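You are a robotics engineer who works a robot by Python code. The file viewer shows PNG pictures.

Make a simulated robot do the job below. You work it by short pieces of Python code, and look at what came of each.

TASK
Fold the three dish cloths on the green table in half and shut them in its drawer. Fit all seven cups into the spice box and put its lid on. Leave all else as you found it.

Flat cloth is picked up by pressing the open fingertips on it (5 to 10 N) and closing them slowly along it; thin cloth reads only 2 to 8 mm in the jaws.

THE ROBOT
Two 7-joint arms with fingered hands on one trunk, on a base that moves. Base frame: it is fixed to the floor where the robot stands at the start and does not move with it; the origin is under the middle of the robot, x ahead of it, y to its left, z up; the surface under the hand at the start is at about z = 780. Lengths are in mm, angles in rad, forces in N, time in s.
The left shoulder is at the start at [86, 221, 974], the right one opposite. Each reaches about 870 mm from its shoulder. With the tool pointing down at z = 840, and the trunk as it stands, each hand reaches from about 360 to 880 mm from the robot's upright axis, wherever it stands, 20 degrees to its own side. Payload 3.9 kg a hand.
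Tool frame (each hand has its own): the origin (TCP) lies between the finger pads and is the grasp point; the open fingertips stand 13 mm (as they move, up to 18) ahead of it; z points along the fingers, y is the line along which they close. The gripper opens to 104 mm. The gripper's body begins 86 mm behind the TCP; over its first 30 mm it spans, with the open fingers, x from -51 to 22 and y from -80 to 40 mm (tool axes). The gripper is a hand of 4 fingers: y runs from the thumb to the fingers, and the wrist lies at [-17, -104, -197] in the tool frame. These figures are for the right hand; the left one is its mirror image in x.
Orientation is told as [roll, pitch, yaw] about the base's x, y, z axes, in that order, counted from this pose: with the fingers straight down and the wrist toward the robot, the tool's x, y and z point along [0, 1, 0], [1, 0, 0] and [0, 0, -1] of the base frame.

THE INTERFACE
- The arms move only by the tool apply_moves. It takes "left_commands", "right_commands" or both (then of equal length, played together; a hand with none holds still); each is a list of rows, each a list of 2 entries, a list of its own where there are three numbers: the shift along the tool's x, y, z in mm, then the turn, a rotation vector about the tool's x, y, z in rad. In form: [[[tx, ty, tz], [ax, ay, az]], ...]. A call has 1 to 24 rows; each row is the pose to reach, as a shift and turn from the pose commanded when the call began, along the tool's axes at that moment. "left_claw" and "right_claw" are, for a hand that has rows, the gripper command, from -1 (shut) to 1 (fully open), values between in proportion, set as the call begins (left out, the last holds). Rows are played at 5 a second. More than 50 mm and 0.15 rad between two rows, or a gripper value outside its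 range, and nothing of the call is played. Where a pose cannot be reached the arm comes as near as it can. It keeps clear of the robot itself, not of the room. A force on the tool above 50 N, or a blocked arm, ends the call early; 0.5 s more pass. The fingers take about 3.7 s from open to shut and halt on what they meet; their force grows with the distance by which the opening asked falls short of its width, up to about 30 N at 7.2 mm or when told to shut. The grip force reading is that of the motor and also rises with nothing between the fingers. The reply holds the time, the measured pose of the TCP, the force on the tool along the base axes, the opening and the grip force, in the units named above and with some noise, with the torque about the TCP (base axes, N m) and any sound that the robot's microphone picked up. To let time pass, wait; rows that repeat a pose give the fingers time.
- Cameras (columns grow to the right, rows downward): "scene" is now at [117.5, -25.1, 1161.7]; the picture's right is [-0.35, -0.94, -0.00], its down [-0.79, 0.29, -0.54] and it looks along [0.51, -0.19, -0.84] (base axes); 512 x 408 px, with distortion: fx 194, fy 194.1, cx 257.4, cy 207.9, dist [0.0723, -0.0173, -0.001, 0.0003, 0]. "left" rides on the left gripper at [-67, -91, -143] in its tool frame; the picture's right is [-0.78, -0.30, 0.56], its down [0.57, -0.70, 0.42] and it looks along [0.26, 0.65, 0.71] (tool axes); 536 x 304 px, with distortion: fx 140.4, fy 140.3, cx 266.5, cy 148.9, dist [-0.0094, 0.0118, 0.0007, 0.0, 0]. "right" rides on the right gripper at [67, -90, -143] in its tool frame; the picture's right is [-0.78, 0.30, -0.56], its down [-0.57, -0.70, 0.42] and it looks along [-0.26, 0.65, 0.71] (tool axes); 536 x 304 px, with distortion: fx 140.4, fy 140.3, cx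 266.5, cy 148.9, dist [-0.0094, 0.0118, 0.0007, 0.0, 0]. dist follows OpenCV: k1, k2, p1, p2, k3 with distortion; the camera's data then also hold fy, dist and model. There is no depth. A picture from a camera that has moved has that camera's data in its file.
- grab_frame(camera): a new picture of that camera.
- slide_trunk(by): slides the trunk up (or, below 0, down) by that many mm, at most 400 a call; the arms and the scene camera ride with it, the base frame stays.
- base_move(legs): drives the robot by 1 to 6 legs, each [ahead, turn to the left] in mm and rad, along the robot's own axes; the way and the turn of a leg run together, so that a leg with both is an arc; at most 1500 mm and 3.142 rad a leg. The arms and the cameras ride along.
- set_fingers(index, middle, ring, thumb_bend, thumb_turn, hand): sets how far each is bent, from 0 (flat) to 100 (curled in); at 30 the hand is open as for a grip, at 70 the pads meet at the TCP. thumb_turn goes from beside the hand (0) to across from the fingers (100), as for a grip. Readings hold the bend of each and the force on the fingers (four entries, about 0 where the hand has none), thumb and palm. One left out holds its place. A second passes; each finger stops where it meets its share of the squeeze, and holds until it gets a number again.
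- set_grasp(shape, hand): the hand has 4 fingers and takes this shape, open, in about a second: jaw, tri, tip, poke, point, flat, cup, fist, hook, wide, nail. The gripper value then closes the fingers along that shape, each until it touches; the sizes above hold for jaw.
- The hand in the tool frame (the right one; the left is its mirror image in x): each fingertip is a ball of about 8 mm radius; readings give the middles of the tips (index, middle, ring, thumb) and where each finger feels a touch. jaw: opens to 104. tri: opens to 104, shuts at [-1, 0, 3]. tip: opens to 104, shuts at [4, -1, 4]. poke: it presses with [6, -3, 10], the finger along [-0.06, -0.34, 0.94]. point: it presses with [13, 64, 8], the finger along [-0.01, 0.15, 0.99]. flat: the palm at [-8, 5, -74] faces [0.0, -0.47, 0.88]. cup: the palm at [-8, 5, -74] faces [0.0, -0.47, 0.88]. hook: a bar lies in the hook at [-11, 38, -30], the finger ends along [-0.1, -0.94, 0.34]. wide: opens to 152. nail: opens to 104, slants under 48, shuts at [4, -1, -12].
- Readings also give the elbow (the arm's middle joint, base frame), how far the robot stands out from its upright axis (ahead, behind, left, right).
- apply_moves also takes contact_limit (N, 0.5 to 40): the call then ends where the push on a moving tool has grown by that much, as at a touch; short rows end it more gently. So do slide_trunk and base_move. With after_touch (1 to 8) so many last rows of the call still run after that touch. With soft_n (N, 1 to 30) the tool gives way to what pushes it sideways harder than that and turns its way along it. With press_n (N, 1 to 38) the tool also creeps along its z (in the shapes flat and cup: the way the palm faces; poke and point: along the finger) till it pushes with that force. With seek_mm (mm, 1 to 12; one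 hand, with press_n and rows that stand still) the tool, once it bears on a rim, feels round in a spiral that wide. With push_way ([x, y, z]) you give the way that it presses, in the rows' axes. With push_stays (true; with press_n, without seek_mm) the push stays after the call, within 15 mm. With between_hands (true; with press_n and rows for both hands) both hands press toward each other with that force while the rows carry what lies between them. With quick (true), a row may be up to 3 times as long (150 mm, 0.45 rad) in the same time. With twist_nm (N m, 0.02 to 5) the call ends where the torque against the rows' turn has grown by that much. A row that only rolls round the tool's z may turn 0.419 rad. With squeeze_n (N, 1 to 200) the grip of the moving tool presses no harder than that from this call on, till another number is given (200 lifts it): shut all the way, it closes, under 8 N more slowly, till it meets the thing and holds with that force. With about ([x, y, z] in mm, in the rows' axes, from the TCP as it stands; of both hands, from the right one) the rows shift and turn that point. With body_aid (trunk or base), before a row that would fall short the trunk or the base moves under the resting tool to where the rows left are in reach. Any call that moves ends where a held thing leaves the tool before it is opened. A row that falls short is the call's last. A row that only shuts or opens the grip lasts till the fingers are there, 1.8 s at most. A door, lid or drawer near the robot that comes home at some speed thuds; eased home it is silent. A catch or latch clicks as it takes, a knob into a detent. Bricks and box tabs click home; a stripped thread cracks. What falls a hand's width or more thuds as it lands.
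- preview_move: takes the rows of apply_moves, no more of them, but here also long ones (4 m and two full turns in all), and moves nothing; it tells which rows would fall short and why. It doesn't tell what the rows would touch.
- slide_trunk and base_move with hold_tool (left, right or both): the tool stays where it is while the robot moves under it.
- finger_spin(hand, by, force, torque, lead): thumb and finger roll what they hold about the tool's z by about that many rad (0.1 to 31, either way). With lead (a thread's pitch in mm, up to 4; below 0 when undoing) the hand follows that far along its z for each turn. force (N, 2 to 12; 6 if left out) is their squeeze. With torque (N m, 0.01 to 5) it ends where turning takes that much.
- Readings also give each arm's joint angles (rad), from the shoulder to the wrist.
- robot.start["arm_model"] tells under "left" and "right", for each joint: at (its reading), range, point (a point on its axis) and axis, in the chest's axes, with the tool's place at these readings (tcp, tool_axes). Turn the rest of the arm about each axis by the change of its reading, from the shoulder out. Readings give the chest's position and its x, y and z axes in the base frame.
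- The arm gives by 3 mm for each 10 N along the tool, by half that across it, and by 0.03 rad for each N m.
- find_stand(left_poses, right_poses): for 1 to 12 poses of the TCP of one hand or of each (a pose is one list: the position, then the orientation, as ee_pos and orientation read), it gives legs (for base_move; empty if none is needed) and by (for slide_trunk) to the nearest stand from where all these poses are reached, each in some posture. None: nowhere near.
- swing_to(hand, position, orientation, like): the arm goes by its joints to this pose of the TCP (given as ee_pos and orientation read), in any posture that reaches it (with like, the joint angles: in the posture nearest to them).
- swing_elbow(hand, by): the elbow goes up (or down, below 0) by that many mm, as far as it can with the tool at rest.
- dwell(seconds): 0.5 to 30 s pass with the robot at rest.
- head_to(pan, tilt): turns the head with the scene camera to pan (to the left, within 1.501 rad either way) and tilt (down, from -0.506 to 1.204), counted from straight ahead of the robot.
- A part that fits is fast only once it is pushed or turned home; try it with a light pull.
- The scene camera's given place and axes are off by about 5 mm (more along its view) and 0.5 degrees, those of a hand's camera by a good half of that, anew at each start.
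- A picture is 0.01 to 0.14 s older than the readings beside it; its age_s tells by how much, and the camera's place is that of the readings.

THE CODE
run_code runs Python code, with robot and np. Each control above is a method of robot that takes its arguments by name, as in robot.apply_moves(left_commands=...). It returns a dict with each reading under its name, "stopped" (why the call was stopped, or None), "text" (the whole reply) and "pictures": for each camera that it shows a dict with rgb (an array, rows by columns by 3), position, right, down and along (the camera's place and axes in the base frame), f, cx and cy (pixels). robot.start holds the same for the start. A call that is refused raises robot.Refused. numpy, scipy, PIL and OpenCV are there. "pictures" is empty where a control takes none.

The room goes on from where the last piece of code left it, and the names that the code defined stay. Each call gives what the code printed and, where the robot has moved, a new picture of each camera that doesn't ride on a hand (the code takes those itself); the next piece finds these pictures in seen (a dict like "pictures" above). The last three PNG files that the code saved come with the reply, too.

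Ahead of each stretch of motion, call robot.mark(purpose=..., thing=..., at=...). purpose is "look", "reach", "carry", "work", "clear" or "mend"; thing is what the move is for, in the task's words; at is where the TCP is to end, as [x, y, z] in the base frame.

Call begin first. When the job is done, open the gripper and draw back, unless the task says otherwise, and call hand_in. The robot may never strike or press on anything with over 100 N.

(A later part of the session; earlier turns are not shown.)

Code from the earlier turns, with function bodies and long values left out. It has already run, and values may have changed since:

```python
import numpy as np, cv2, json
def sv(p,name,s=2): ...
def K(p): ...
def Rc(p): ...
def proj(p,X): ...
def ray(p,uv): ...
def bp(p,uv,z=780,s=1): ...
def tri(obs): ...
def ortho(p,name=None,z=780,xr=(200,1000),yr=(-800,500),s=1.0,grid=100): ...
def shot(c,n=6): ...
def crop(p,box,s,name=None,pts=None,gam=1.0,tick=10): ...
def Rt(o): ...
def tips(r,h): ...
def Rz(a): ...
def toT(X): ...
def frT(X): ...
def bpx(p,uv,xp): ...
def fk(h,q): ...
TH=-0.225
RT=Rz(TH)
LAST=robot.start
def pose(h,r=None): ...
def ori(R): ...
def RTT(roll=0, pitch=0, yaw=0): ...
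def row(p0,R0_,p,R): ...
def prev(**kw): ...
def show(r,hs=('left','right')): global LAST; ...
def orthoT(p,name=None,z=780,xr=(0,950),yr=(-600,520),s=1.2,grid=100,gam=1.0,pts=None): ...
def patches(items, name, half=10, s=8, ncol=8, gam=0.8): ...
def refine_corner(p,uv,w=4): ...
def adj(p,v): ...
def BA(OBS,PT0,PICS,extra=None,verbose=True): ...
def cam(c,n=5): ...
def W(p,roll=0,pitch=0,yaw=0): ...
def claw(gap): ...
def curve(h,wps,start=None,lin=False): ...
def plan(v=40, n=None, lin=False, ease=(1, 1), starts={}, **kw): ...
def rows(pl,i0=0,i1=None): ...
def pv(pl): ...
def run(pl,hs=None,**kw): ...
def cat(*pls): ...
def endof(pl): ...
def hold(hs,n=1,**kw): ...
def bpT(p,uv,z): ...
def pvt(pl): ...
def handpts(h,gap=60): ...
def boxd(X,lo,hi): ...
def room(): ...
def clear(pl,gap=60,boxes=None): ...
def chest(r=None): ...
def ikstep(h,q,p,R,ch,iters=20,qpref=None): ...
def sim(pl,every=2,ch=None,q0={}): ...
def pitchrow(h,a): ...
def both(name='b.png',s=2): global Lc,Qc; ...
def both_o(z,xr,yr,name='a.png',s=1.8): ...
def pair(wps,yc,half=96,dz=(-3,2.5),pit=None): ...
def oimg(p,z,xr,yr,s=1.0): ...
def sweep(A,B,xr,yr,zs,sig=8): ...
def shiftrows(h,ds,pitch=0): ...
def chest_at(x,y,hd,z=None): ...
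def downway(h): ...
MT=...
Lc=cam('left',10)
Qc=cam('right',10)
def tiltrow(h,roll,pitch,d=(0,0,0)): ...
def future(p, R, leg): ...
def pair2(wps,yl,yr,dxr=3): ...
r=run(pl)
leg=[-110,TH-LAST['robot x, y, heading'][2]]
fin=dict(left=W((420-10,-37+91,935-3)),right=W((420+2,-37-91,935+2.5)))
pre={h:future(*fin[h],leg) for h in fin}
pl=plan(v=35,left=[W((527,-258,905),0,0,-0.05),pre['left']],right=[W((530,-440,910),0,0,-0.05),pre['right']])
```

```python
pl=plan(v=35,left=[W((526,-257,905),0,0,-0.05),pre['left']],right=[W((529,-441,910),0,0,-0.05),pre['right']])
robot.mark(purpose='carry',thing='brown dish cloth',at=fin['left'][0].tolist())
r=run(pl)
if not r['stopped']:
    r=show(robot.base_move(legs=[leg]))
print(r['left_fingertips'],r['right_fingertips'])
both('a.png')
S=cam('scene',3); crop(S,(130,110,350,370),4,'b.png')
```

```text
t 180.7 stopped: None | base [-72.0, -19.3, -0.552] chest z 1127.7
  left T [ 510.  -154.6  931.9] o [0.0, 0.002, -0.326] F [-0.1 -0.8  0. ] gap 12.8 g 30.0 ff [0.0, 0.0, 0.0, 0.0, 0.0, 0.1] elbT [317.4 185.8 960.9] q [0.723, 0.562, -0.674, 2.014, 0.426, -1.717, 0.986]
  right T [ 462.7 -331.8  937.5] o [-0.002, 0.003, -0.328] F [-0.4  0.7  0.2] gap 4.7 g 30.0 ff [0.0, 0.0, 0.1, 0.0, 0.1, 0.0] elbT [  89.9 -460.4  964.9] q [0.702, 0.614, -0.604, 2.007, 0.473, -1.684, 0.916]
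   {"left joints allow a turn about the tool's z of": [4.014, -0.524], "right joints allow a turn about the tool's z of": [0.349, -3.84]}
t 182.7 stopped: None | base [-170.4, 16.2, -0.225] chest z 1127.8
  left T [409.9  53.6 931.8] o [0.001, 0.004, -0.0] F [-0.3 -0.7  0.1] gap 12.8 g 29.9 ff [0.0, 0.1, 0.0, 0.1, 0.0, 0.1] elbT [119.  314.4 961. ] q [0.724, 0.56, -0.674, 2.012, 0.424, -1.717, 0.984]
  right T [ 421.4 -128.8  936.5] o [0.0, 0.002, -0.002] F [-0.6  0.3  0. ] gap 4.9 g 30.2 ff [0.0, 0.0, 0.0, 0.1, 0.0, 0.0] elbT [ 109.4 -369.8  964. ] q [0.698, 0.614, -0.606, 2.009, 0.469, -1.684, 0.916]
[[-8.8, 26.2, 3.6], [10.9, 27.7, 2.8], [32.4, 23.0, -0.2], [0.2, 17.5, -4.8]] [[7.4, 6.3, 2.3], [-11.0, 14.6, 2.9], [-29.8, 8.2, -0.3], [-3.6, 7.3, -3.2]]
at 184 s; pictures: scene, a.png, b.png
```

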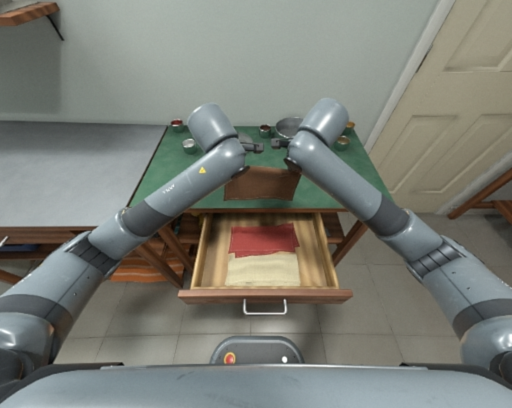

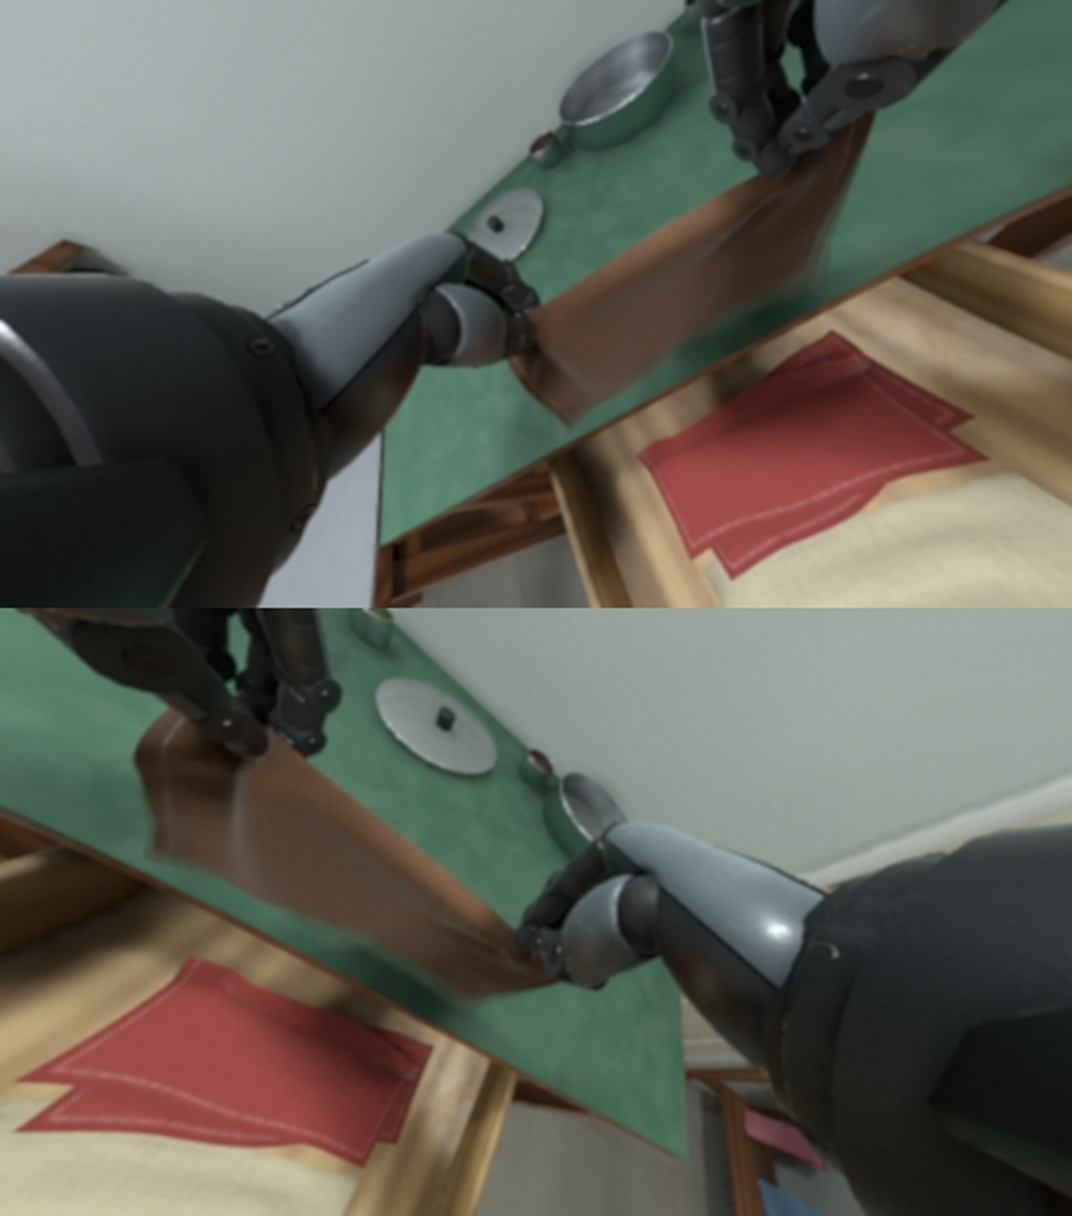

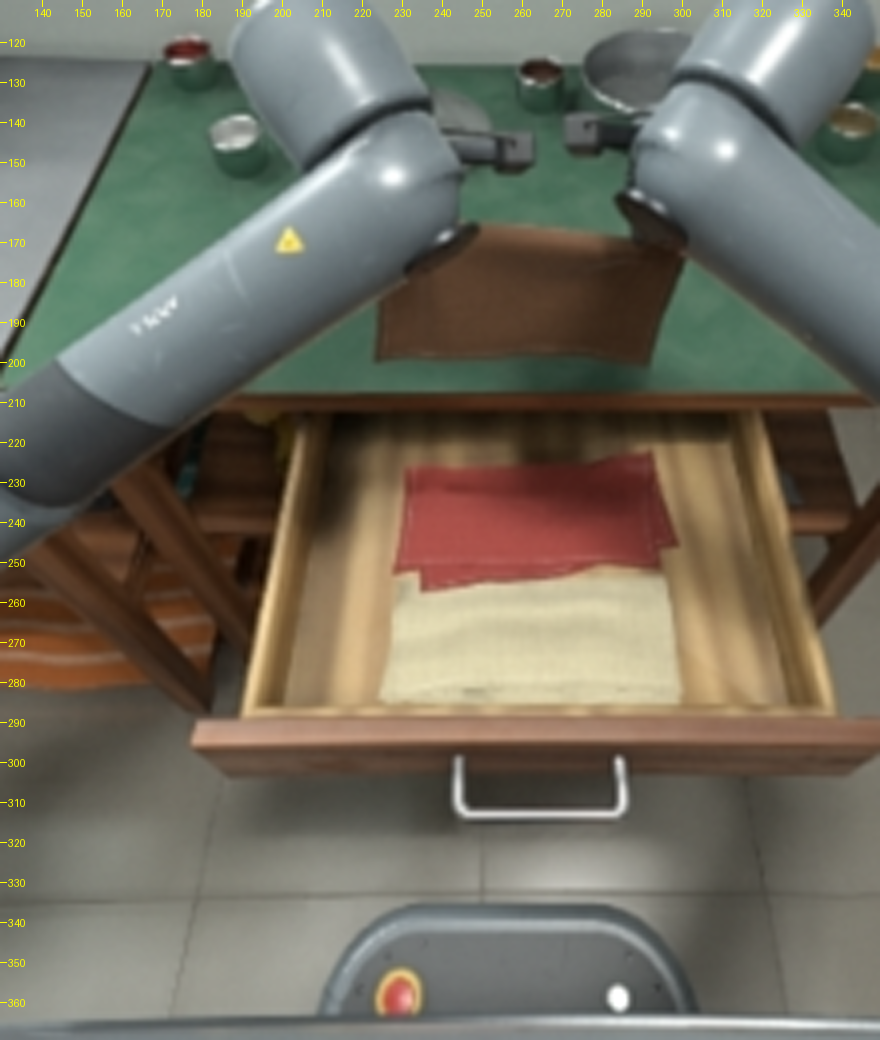

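```python
both('a.png')
crop(Lc,(230,40,460,240),5,'b.png',gam=0.7)
crop(Qc,(50,30,300,220),4.5,'c.png',gam=0.7)
```

```text
at 184 s; pictures: a.png, b.png, c.png
```

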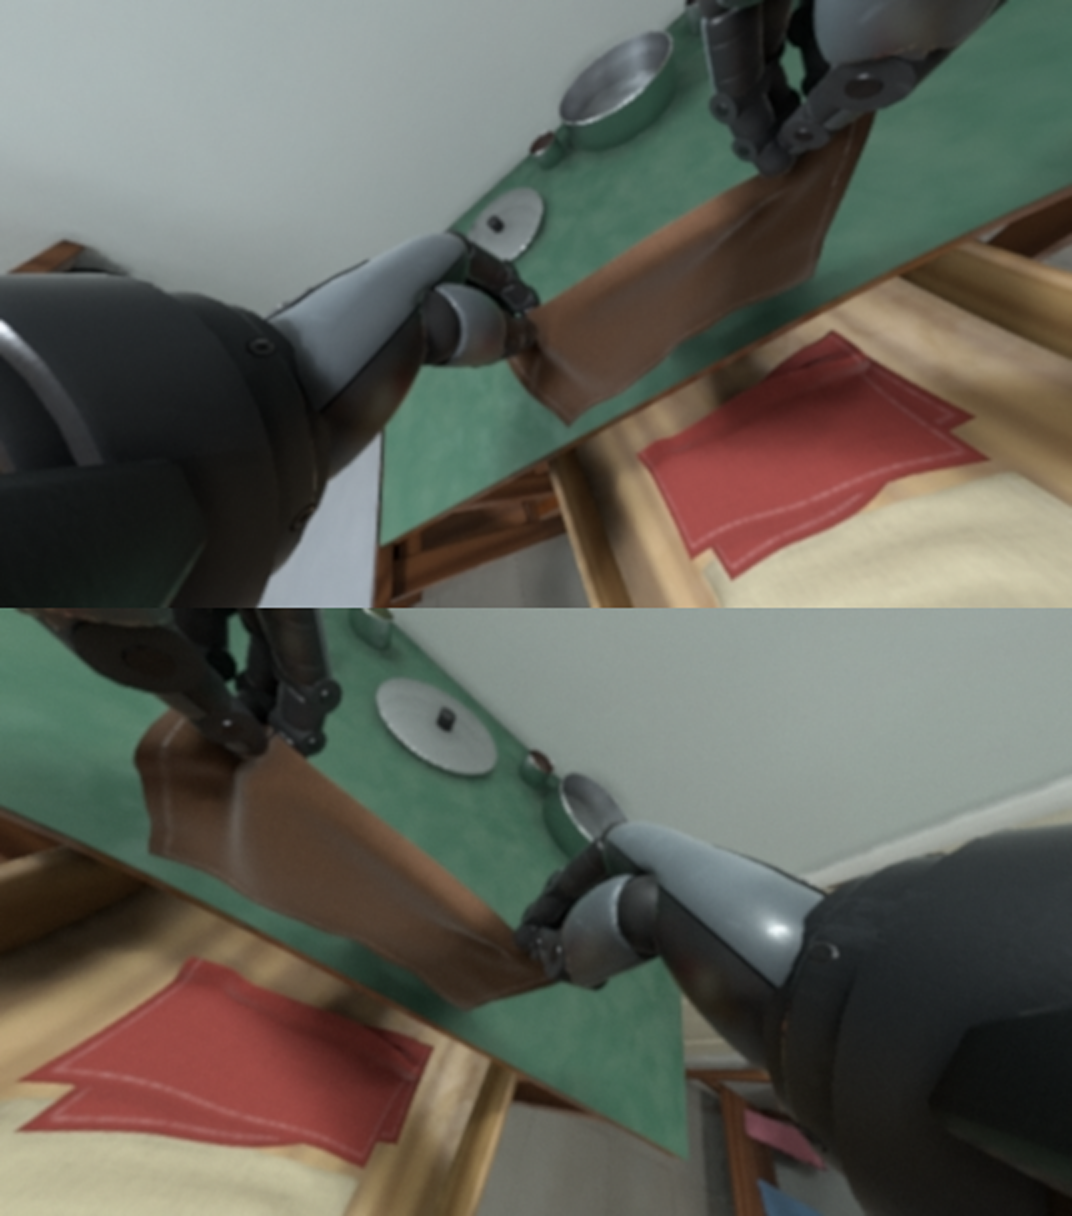

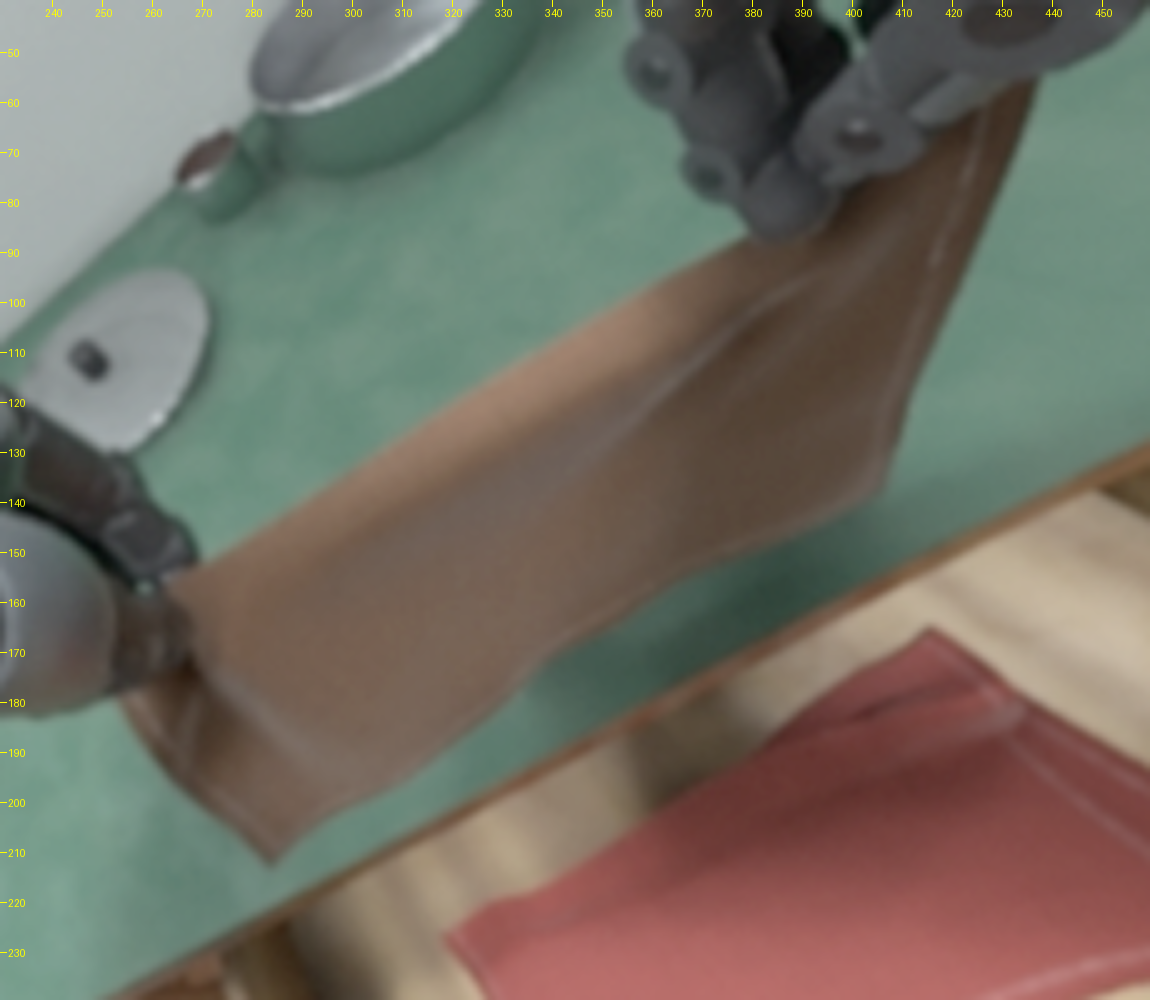

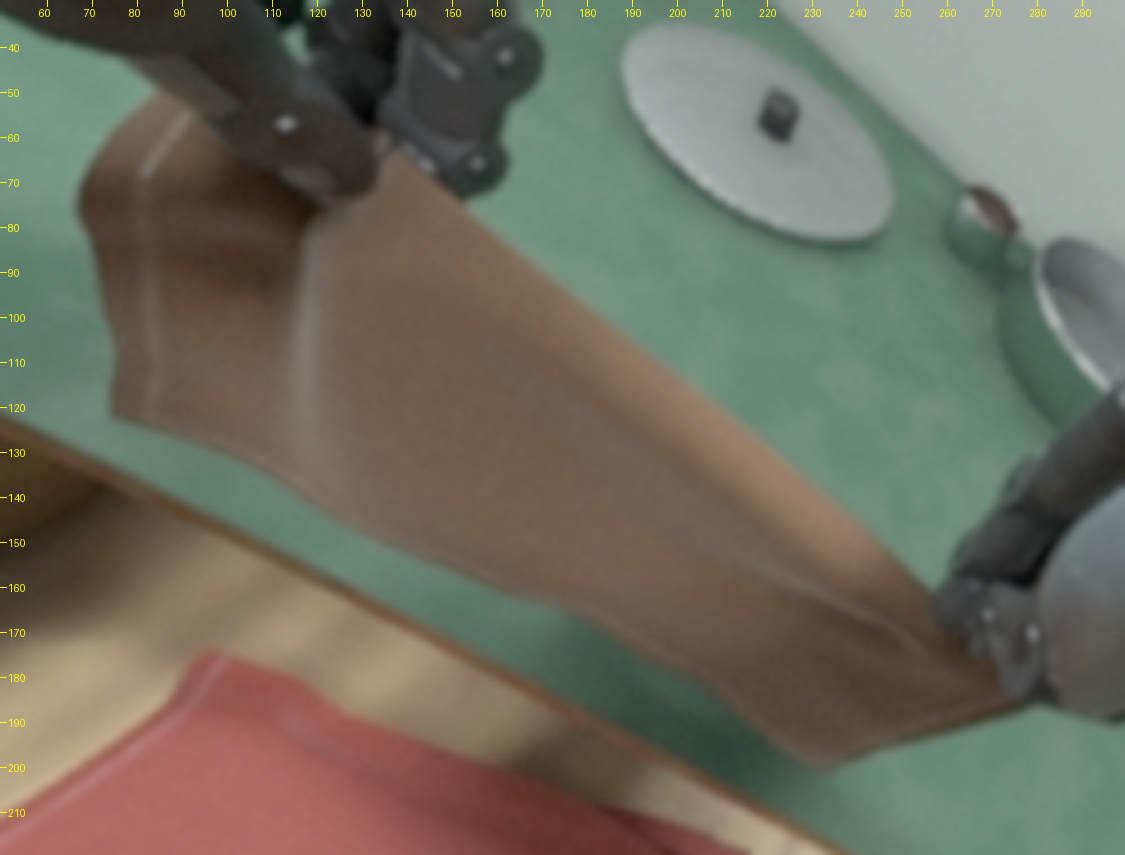

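```python
S=cam('scene',3)
print(tri([(Lc,(284,213),1),(Qc,(73.5,122),1),(S,(223,200),1)]))
print(tri([(Lc,(406,137.5),1),(Qc,(232,201),1),(S,(292,201),1)]))
both_o(665,(100,450),(-280,220),'a.png',1.2)
```

```text
(array([410. ,  11.4, 815.3]), [1.6, 1.4, 0.4])
(array([ 372.8, -232.3,  790.4]), [0.5, 1.0, 0.8])
at 184 s; pictures: a.png
```

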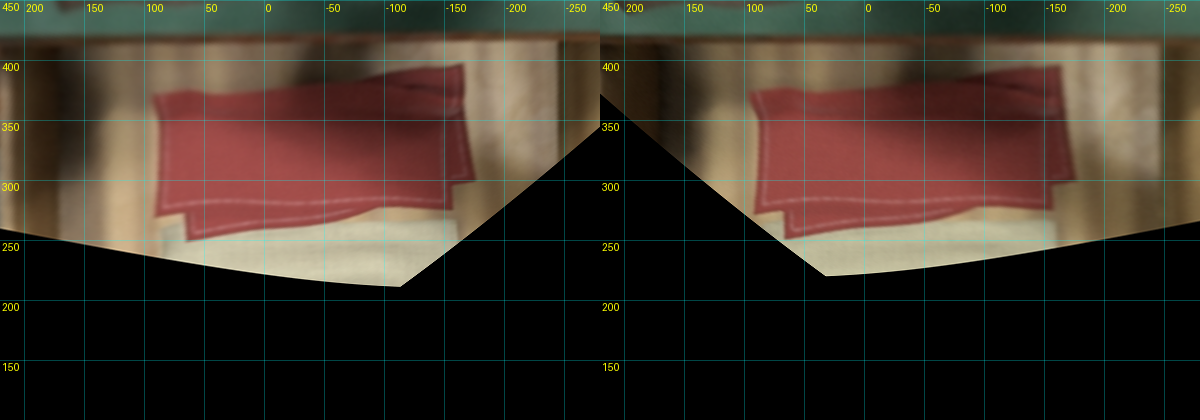

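```python
OFF=dict(left=np.array([0,21.,-1]),right=np.array([0,8.,0]))
def pinchW(h,x,y,z,pit):
    p,R=W((x,y,z+(-3 if h=='left' else 2.5)),0,pit,0); return (p-R@OFF[h],R)
def pp(wl,wr,yl=40,yr=-142):
    return dict(left=[pinchW('left',w[0],yl,w[1],w[2]) for w in wl],right=[pinchW('right',w[0],yr,w[1],w[2]) for w in wr])
wl=[(385,915,-0.2),(372,832,-0.42)]; wr=[(383,918,-0.15),(368,836,-0.25)]
pl=plan(v=30,**pp(wl,wr)); print(len(pl['left']),pvt(pl)); print(clear(pl,10))
wl2=[(362,800,-0.42),(335,768,-0.4),(300,738,-0.36),(268,715,-0.32),(243,702,-0.27)]
wr2=[(358,808,-0.25),(333,778,-0.25),(298,744,-0.22),(262,717,-0.17),(236,703,-0.12)]
pl2=plan(v=20,starts=endof(pl),**pp(wl2,wr2)); print(len(pl2['left']),pvt(cat(pl,pl2))); print({h:v.round() for h,v in clear(pl2,10).items()})
```

```text
8 every row is in reach
{'left': array([136.6, 131.5, 121.7, 108.8,  89.6,  64.8,  45.1,  36.5]), 'right': array([142.3, 138.8, 131.2, 121.1, 102.9,  77.8,  57.1,  47.7])}
12 every row is in reach
{'left': array([31., 24., 26., 39., 53., 62., 49., 38., 29., 17.,  6.,  2.]), 'right': array([42., 32., 26., 31., 44., 52., 60., 59., 49., 37., 26., 20.])}
at 184 s; pictures: scene
```

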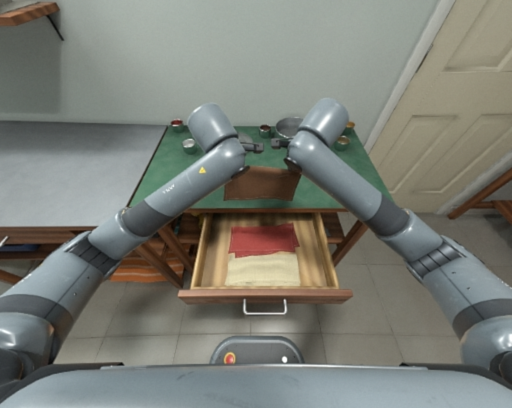

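```python
wl=[(388,915,-0.2),(380,830,-0.42)]; wr=[(384,918,-0.15),(374,834,-0.25)]
pl=plan(v=30,**pp(wl,wr))
robot.mark(purpose='carry',thing='brown dish cloth',at=pl['left'][-1][0].tolist())
r=run(pl)
import time; time.sleep(1.0)
both('a.png')
S=cam('scene',3); crop(S,(170,150,350,320),5,'b.png',gam=0.8)
```

```text
t 186.5 stopped: None | base [-170.4, 16.2, -0.225] chest z 1127.2
  left T [360.4  40.2 817.5] o [0.002, -0.419, -0.002] F [-0.1 -0.3  0.3] gap 12.8 g 30.0 ff [0.0, 0.0, 0.0, 0.0, 0.1, 0.1] elbT [ 21.4 358.9 911. ] q [0.368, 0.682, -1.044, 2.082, -0.379, -1.286, 1.353]
  right T [ 366.  -141.4  834.7] o [-0.003, -0.251, 0.004] F [-0.4  0.4  0.6] gap 4.7 g 29.5 ff [0.1, 0.1, 0.0, 0.0, 0.0, 0.0] elbT [  -1.6 -414.8  915. ] q [0.281, 0.733, -0.78, 2.187, -0.058, -1.309, 1.086]
   {"left joints allow a turn about the tool's z of": [1.745, -0.698], "right joints allow a turn about the tool's z of": [0.524, -4.538]}
at 188 s; pictures: scene, a.png, b.png
```

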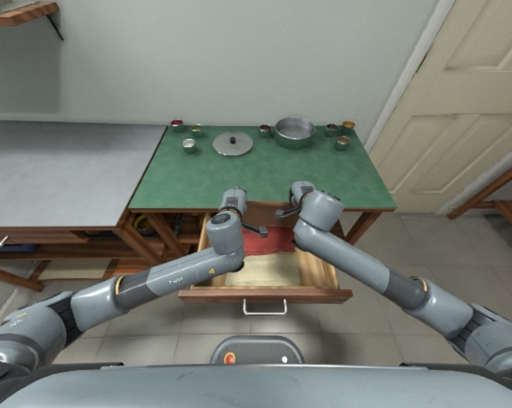

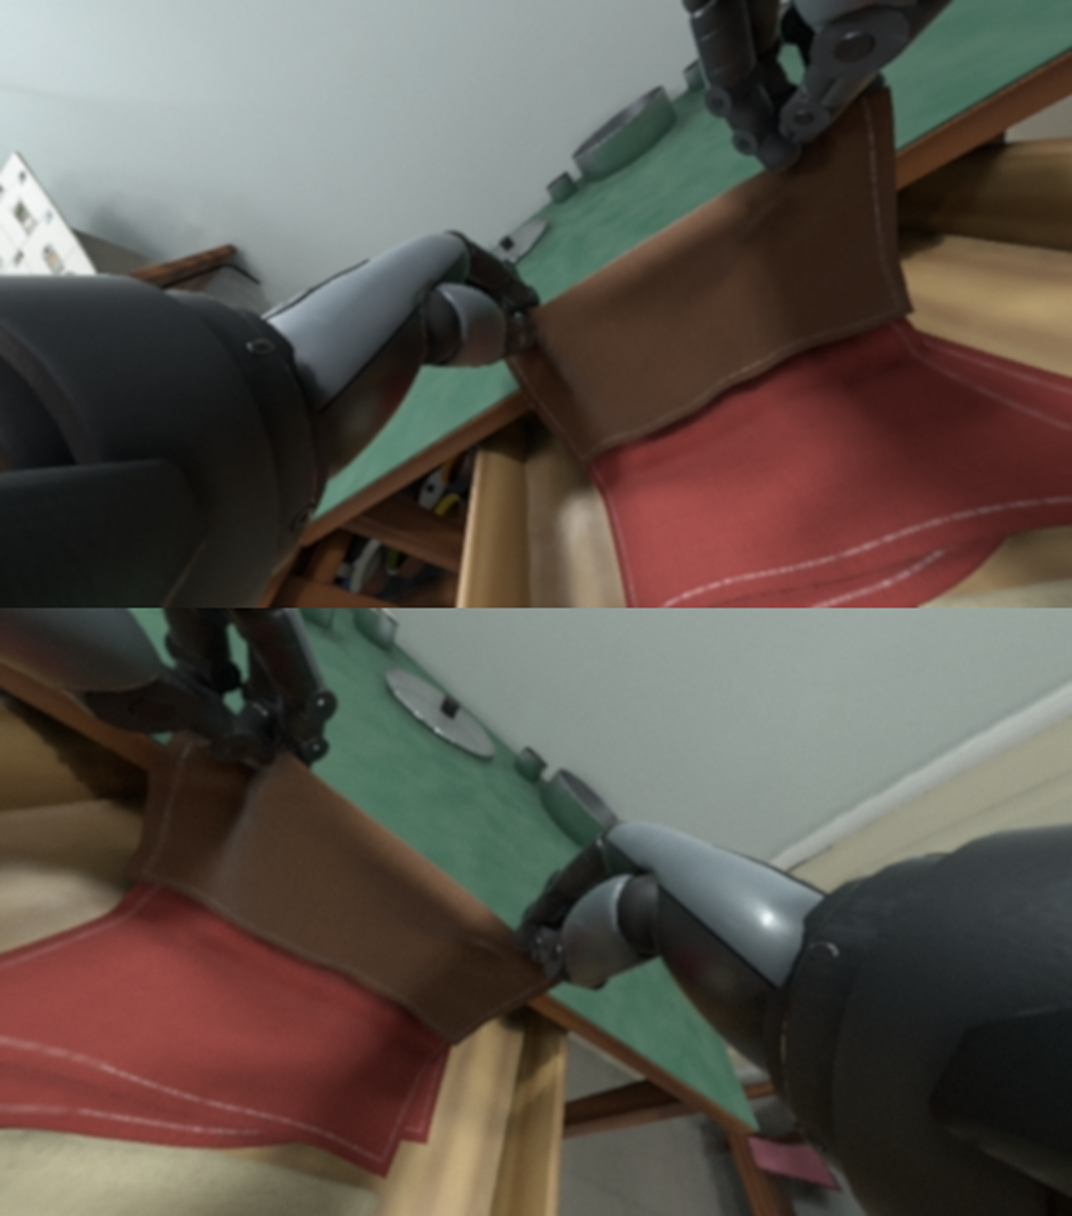

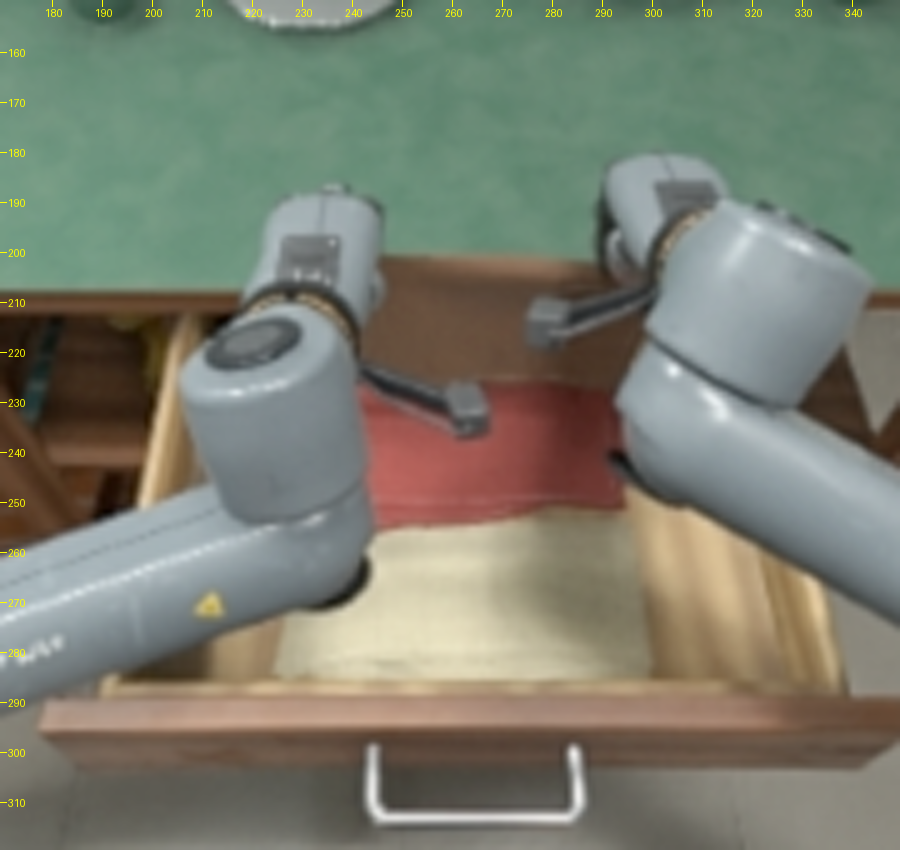

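```python
S1=cam('scene',8); L1,Q1=Lc,Qc
for a,b in [((294,231.5),(64.5,137)),((456,154),(226.5,218.5))]:
    X,e=tri([(Lc,a,1),(Qc,b,1)]); print(toT(X),e)
for uv in [(245,225.5),(260,226),(280,226),(290,227)]:
    print([bpT(S1,uv,z) for z in (680,690,700)])
crop(Lc,(230,30,480,260),4.5,'b.png',gam=0.7)
crop(Qc,(40,40,300,240),4.5,'c.png',gam=0.7)
```

```text
[352.6  75.3 709.1] [0.9, 0.9]
[ 362.6 -160.8  691.2] [0.6, 0.6]
[array([[379.7,  32.2, 680. ]]), array([[373.3,  31.4, 690. ]]), array([[366.8,  30.7, 700. ]])]
[array([[377.6, -27.4, 680. ]]), array([[371.2, -27.3, 690. ]]), array([[364.7, -27.1, 700. ]])]
[array([[ 378. , -106.7,  680. ]]), array([[ 371.5, -105.3,  690. ]]), array([[ 365.1, -103.9,  700. ]])]
[array([[ 373.5, -145.7,  680. ]]), array([[ 367.1, -143.8,  690. ]]), array([[ 360.8, -141.8,  700. ]])]
at 188 s; pictures: b.png, c.png
```

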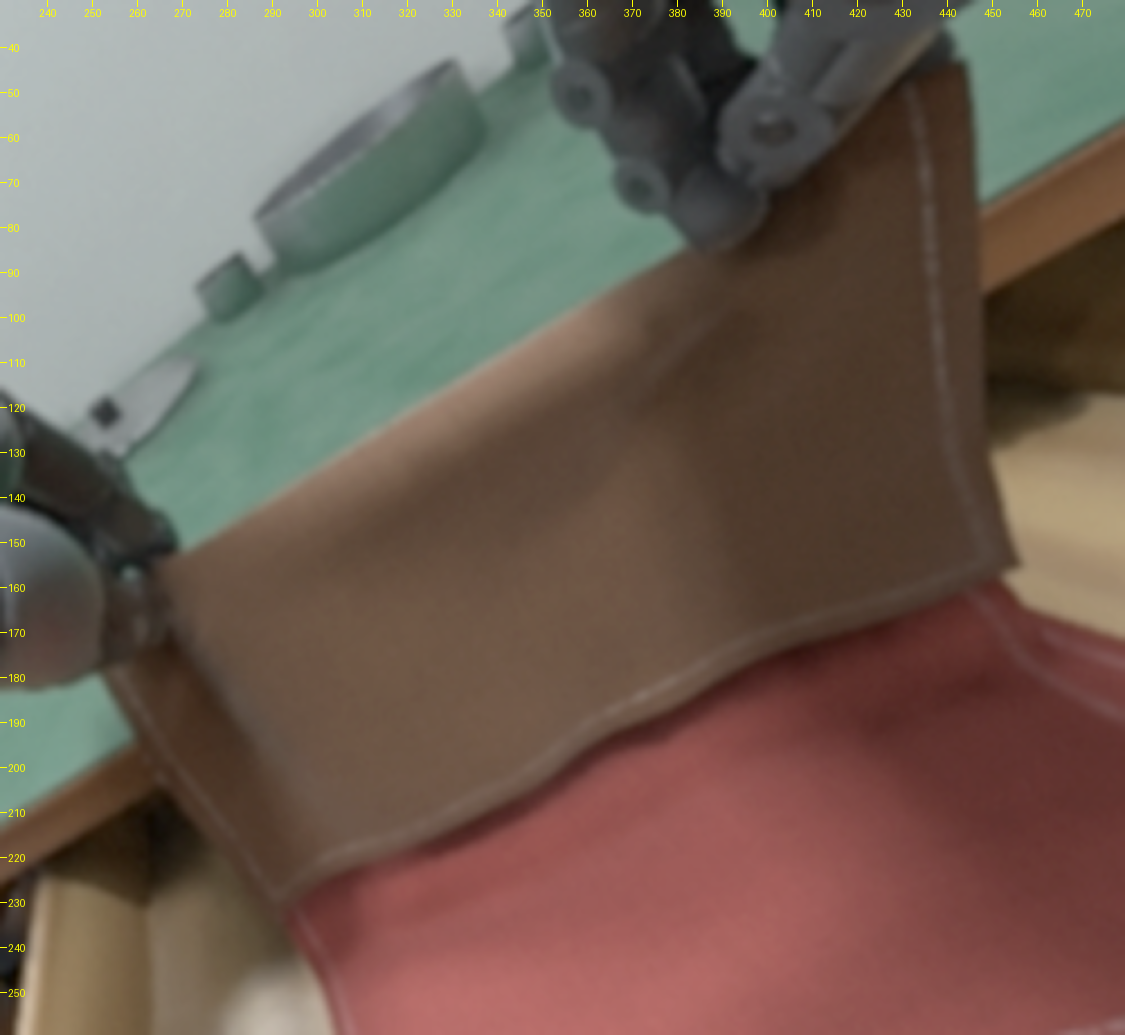

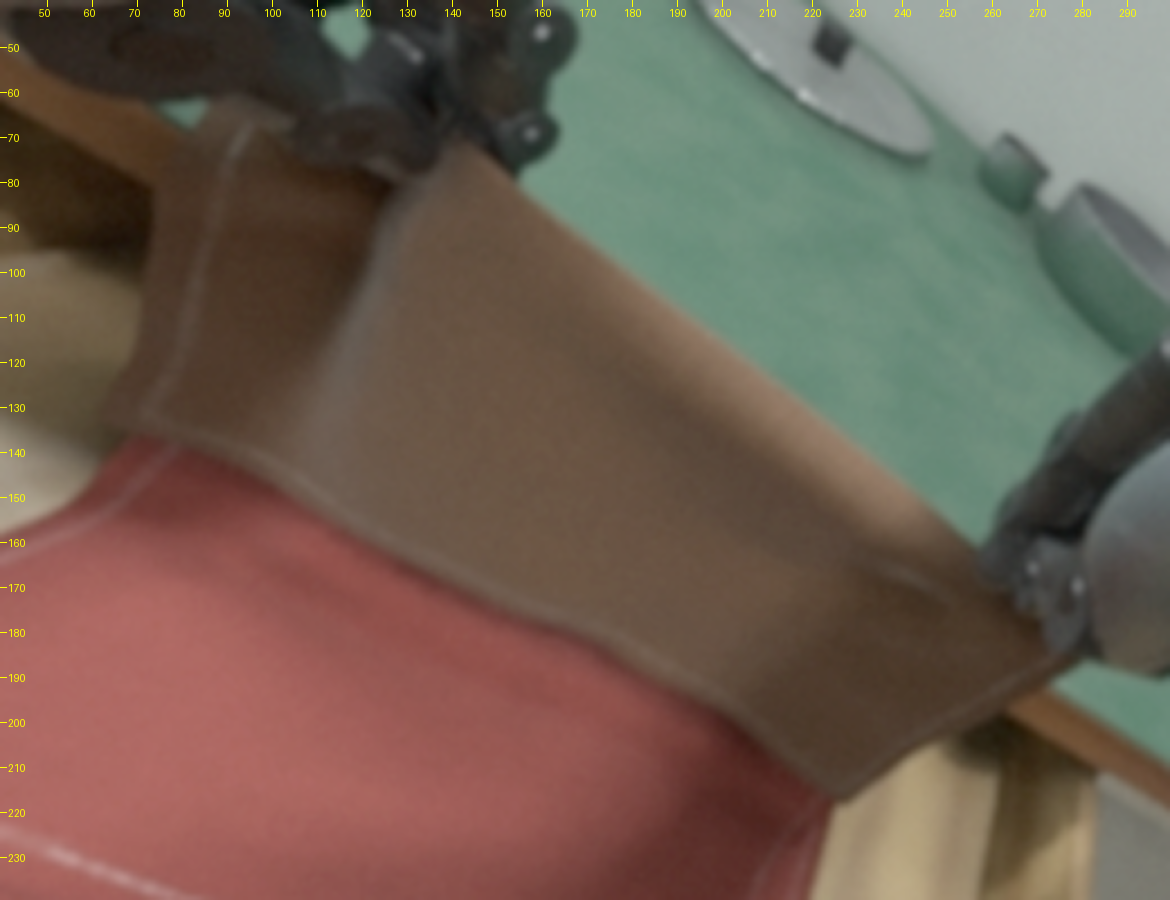

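```python
wl2=[(376,812,-0.42),(358,795,-0.42),(330,770,-0.4),(305,747,-0.38)]
wr2=[(370,815,-0.25),(353,800,-0.25),(325,775,-0.25),(300,751,-0.24)]
pl2=plan(v=14,**pp(wl2,wr2)); print(len(pl2['left']))
robot.mark(purpose='work',thing='brown dish cloth',at=pl2['left'][-1][0].tolist())
r=run(pl2)
both('a.png')
```

```text
11
t 190.4 stopped: None | base [-170.4, 16.2, -0.225] chest z 1127.5
  left T [286.   39.9 735.1] o [-0.002, -0.387, 0.0] F [-0.2 -0.9  0.4] gap 12.8 g 29.7 ff [0.1, 0.0, 0.0, 0.0, 0.0, 0.0] elbT [-34.5 366.5 894.8] q [0.185, 0.698, -1.178, 2.039, -0.623, -1.227, 1.515]
  right T [ 291.9 -141.8  751.9] o [-0.002, -0.243, -0.003] F [-0.3  0.   0.6] gap 4.7 g 29.8 ff [0.0, 0.0, 0.1, 0.0, 0.0, 0.0] elbT [ -75.3 -424.6  903.1] q [0.03, 0.763, -0.904, 2.187, -0.354, -1.169, 1.23]
   {"left joints allow a turn about the tool's z of": [2.269, -0.698], "right joints allow a turn about the tool's z of": [0.524, -5.585]}
at 190 s; pictures: scene, a.png
```

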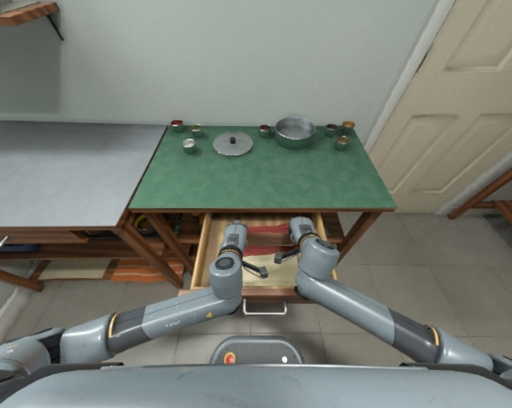

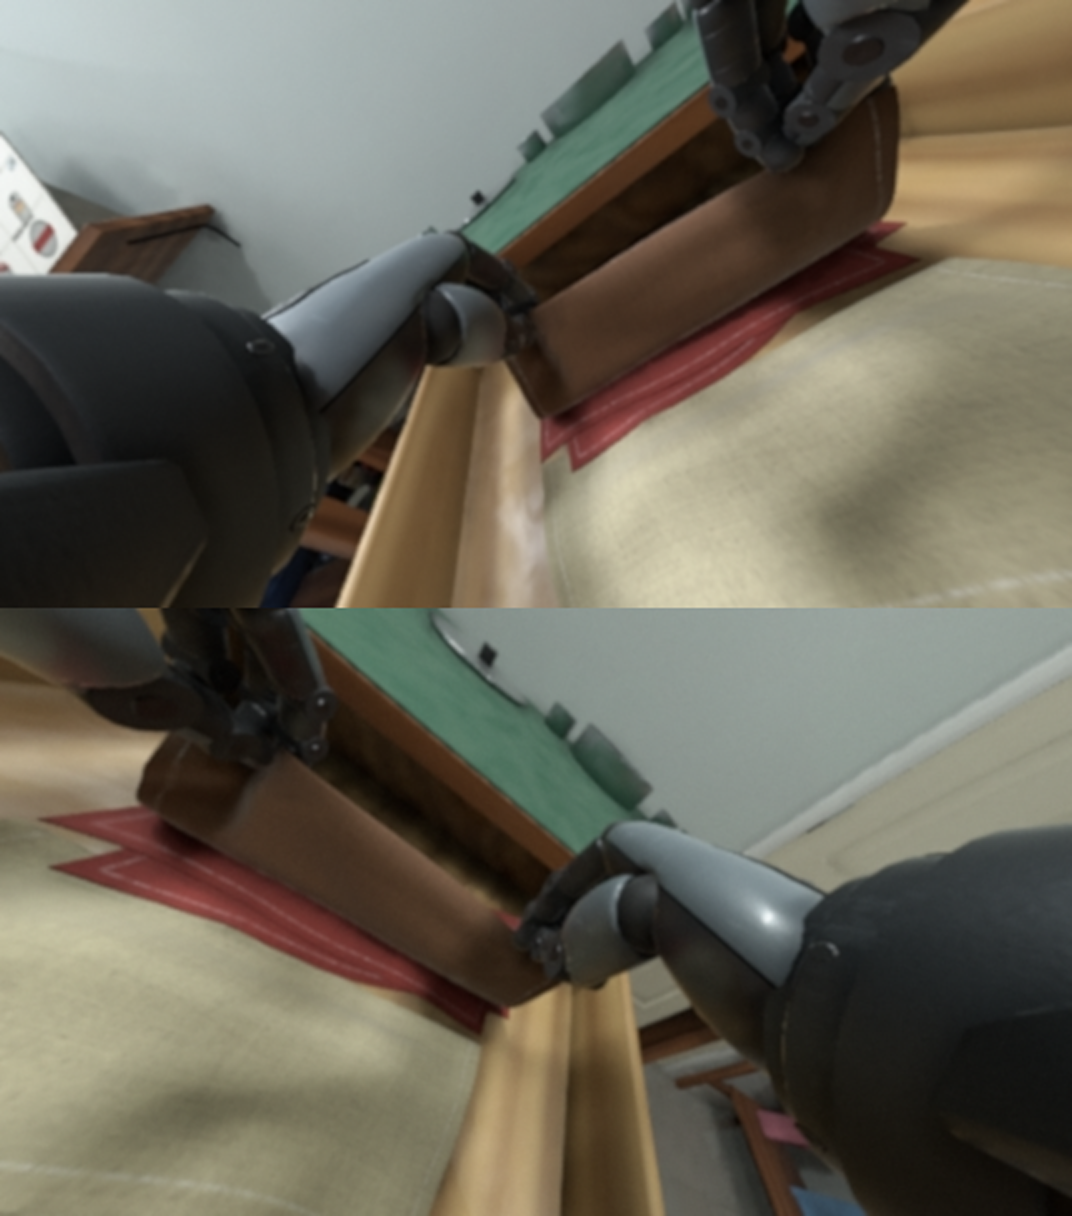

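```python
wl3=[(272,724,-0.33),(246,711,-0.24)]; wr3=[(266,726,-0.2),(240,711,-0.15)]
pl3=plan(v=14,**pp(wl3,wr3)); print(len(pl3['left']),pvt(pl3)); print({h:v.round() for h,v in clear(pl3,10).items()})
pl4=plan(n=5,starts=endof(pl3),**pp([(236,709,-0.14)],[(228,709,-0.12)])); print({h:v.round() for h,v in clear(pl4,30).items()},pvt(cat(pl3,pl4)))
```

```text
8 every row is in reach
{'left': array([50., 45., 39., 34., 25., 16., 10.,  8.]), 'right': array([60., 59., 59., 55., 45., 35., 28., 25.])}
{'left': array([7., 7., 7., 6., 6.]), 'right': array([24., 22., 19., 18., 17.])} every row is in reach
at 190 s; pictures: scene
```

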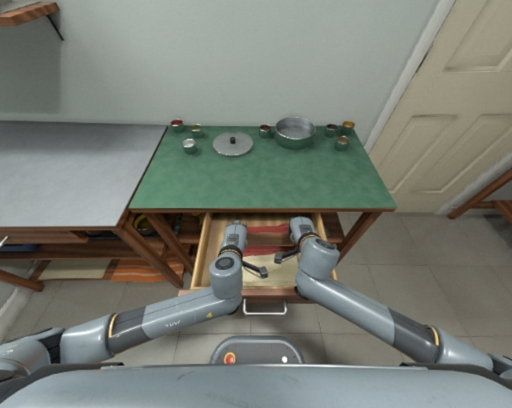

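```python
robot.mark(purpose='work',thing='brown dish cloth',at=pl3['left'][-1][0].tolist())
r=run(pl3)
both('a.png')
S=cam('scene',3); crop(S,(170,180,350,320),5,'b.png',gam=0.8)
```

```text
t 192.3 stopped: None | base [-170.4, 16.2, -0.225] chest z 1127.4
  left T [226.5  39.6 702.4] o [-0.002, -0.238, -0.002] F [ 0.1 -0.6  0.2] gap 12.8 g 30.0 ff [0.0, 0.0, 0.0, 0.1, 0.0, 0.1] elbT [-60.7 371.7 892.9] q [0.101, 0.716, -1.232, 2.096, -0.574, -1.272, 1.496]
  right T [ 232.  -141.1  713.3] o [0.005, -0.148, 0.002] F [-0.5  0.5  0.5] gap 4.7 g 29.7 ff [0.0, 0.1, 0.1, 0.0, 0.0, 0.0] elbT [-111.2 -432.7  908.1] q [-0.089, 0.799, -0.963, 2.218, -0.405, -1.154, 1.274]
   {"left joints allow a turn about the tool's z of": [2.094, -0.698], "right joints allow a turn about the tool's z of": [0.524, -1.571]}
at 192 s; pictures: scene, a.png, b.png
```

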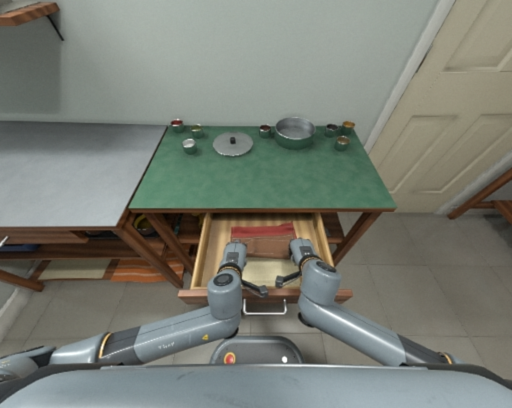

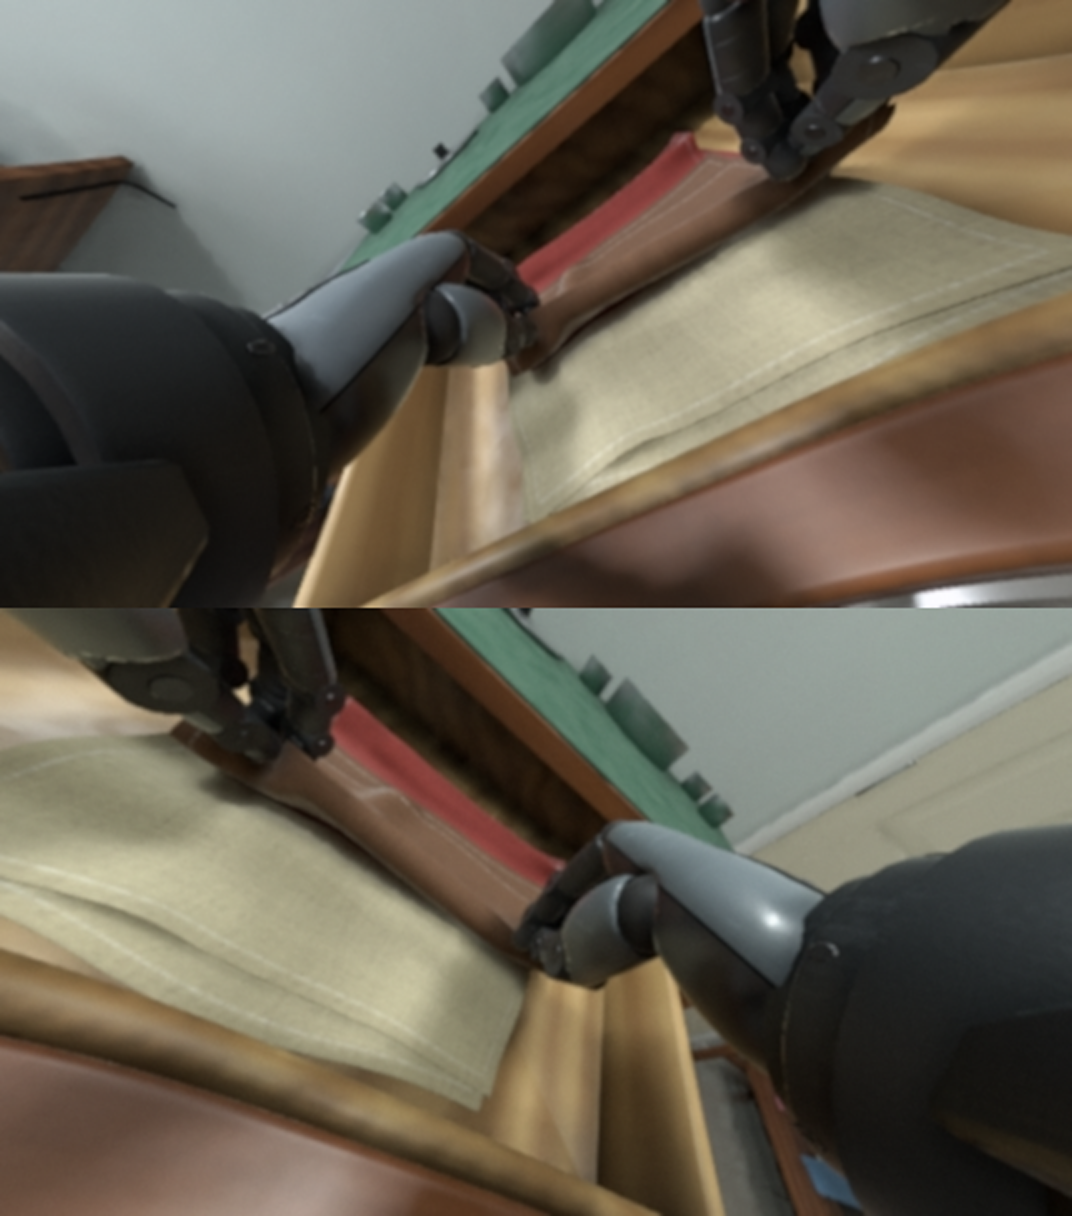

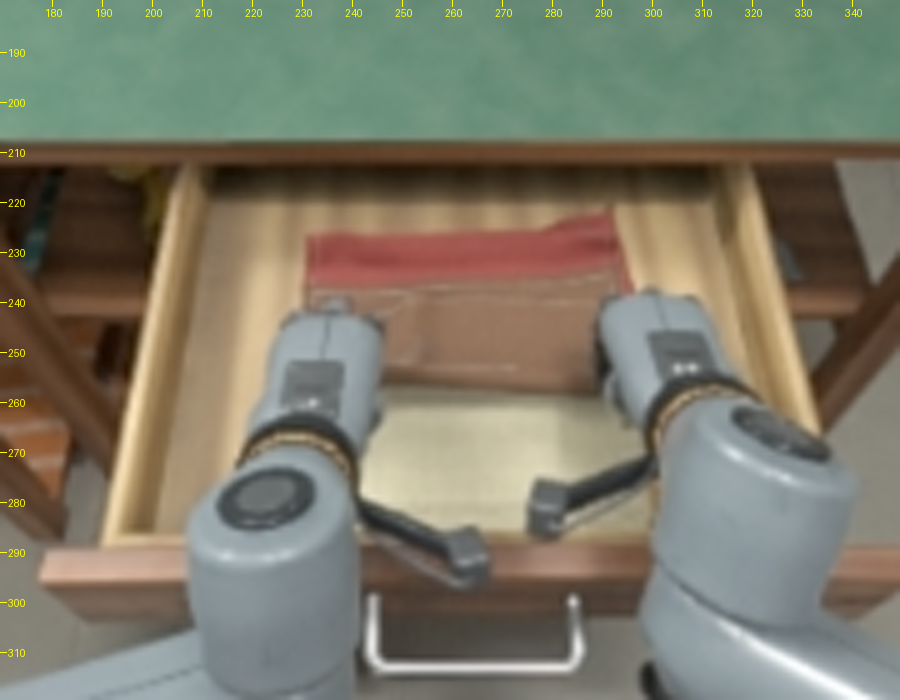

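```python
pl4=plan(n=8,left=[W((207,40,701),0,-0.02,0)],right=[W((208,-142,709),0,-0.02,0)])
print({h:v.round() for h,v in clear(pl4,28).items()},pvt(pl4))
robot.mark(purpose='clear',thing='brown dish cloth',at=pl4['left'][-1][0].tolist())
r=run(pl4,left_claw=claw(28),right_claw=claw(26))
both('a.png')
```

```text
{'left': array([ 8.,  8.,  8.,  8.,  9.,  9.,  9., 10.]), 'right': array([25., 24., 22., 20., 19., 17., 16., 16.])} every row is in reach
t 194.2 stopped: None | base [-170.4, 16.2, -0.225] chest z 1127.5
  left T [206.   40.8 700.7] o [-0.002, -0.016, 0.003] F [-0.3 -0.1  0.3] gap 28.4 g 0.0 ff [0.0, 0.0, 0.1, 0.0, 0.0, 0.0] elbT [-56.4 366.6 890.9] q [0.11, 0.695, -1.173, 2.18, -0.291, -1.384, 1.351]
  right T [ 207.7 -142.4  708.4] o [0.0, -0.021, 0.002] F [-0.3  0.   0.2] gap 25.0 g 0.1 ff [0.0, 0.0, 0.0, 0.0, 0.0, 0.0] elbT [-112.2 -433.8  908.9] q [-0.093, 0.805, -0.962, 2.274, -0.271, -1.246, 1.206]
   {"left joints allow a turn about the tool's z of": [5.934, -0.524], "right joints allow a turn about the tool's z of": [0.524, -5.585]}
at 194 s; pictures: scene, a.png
```

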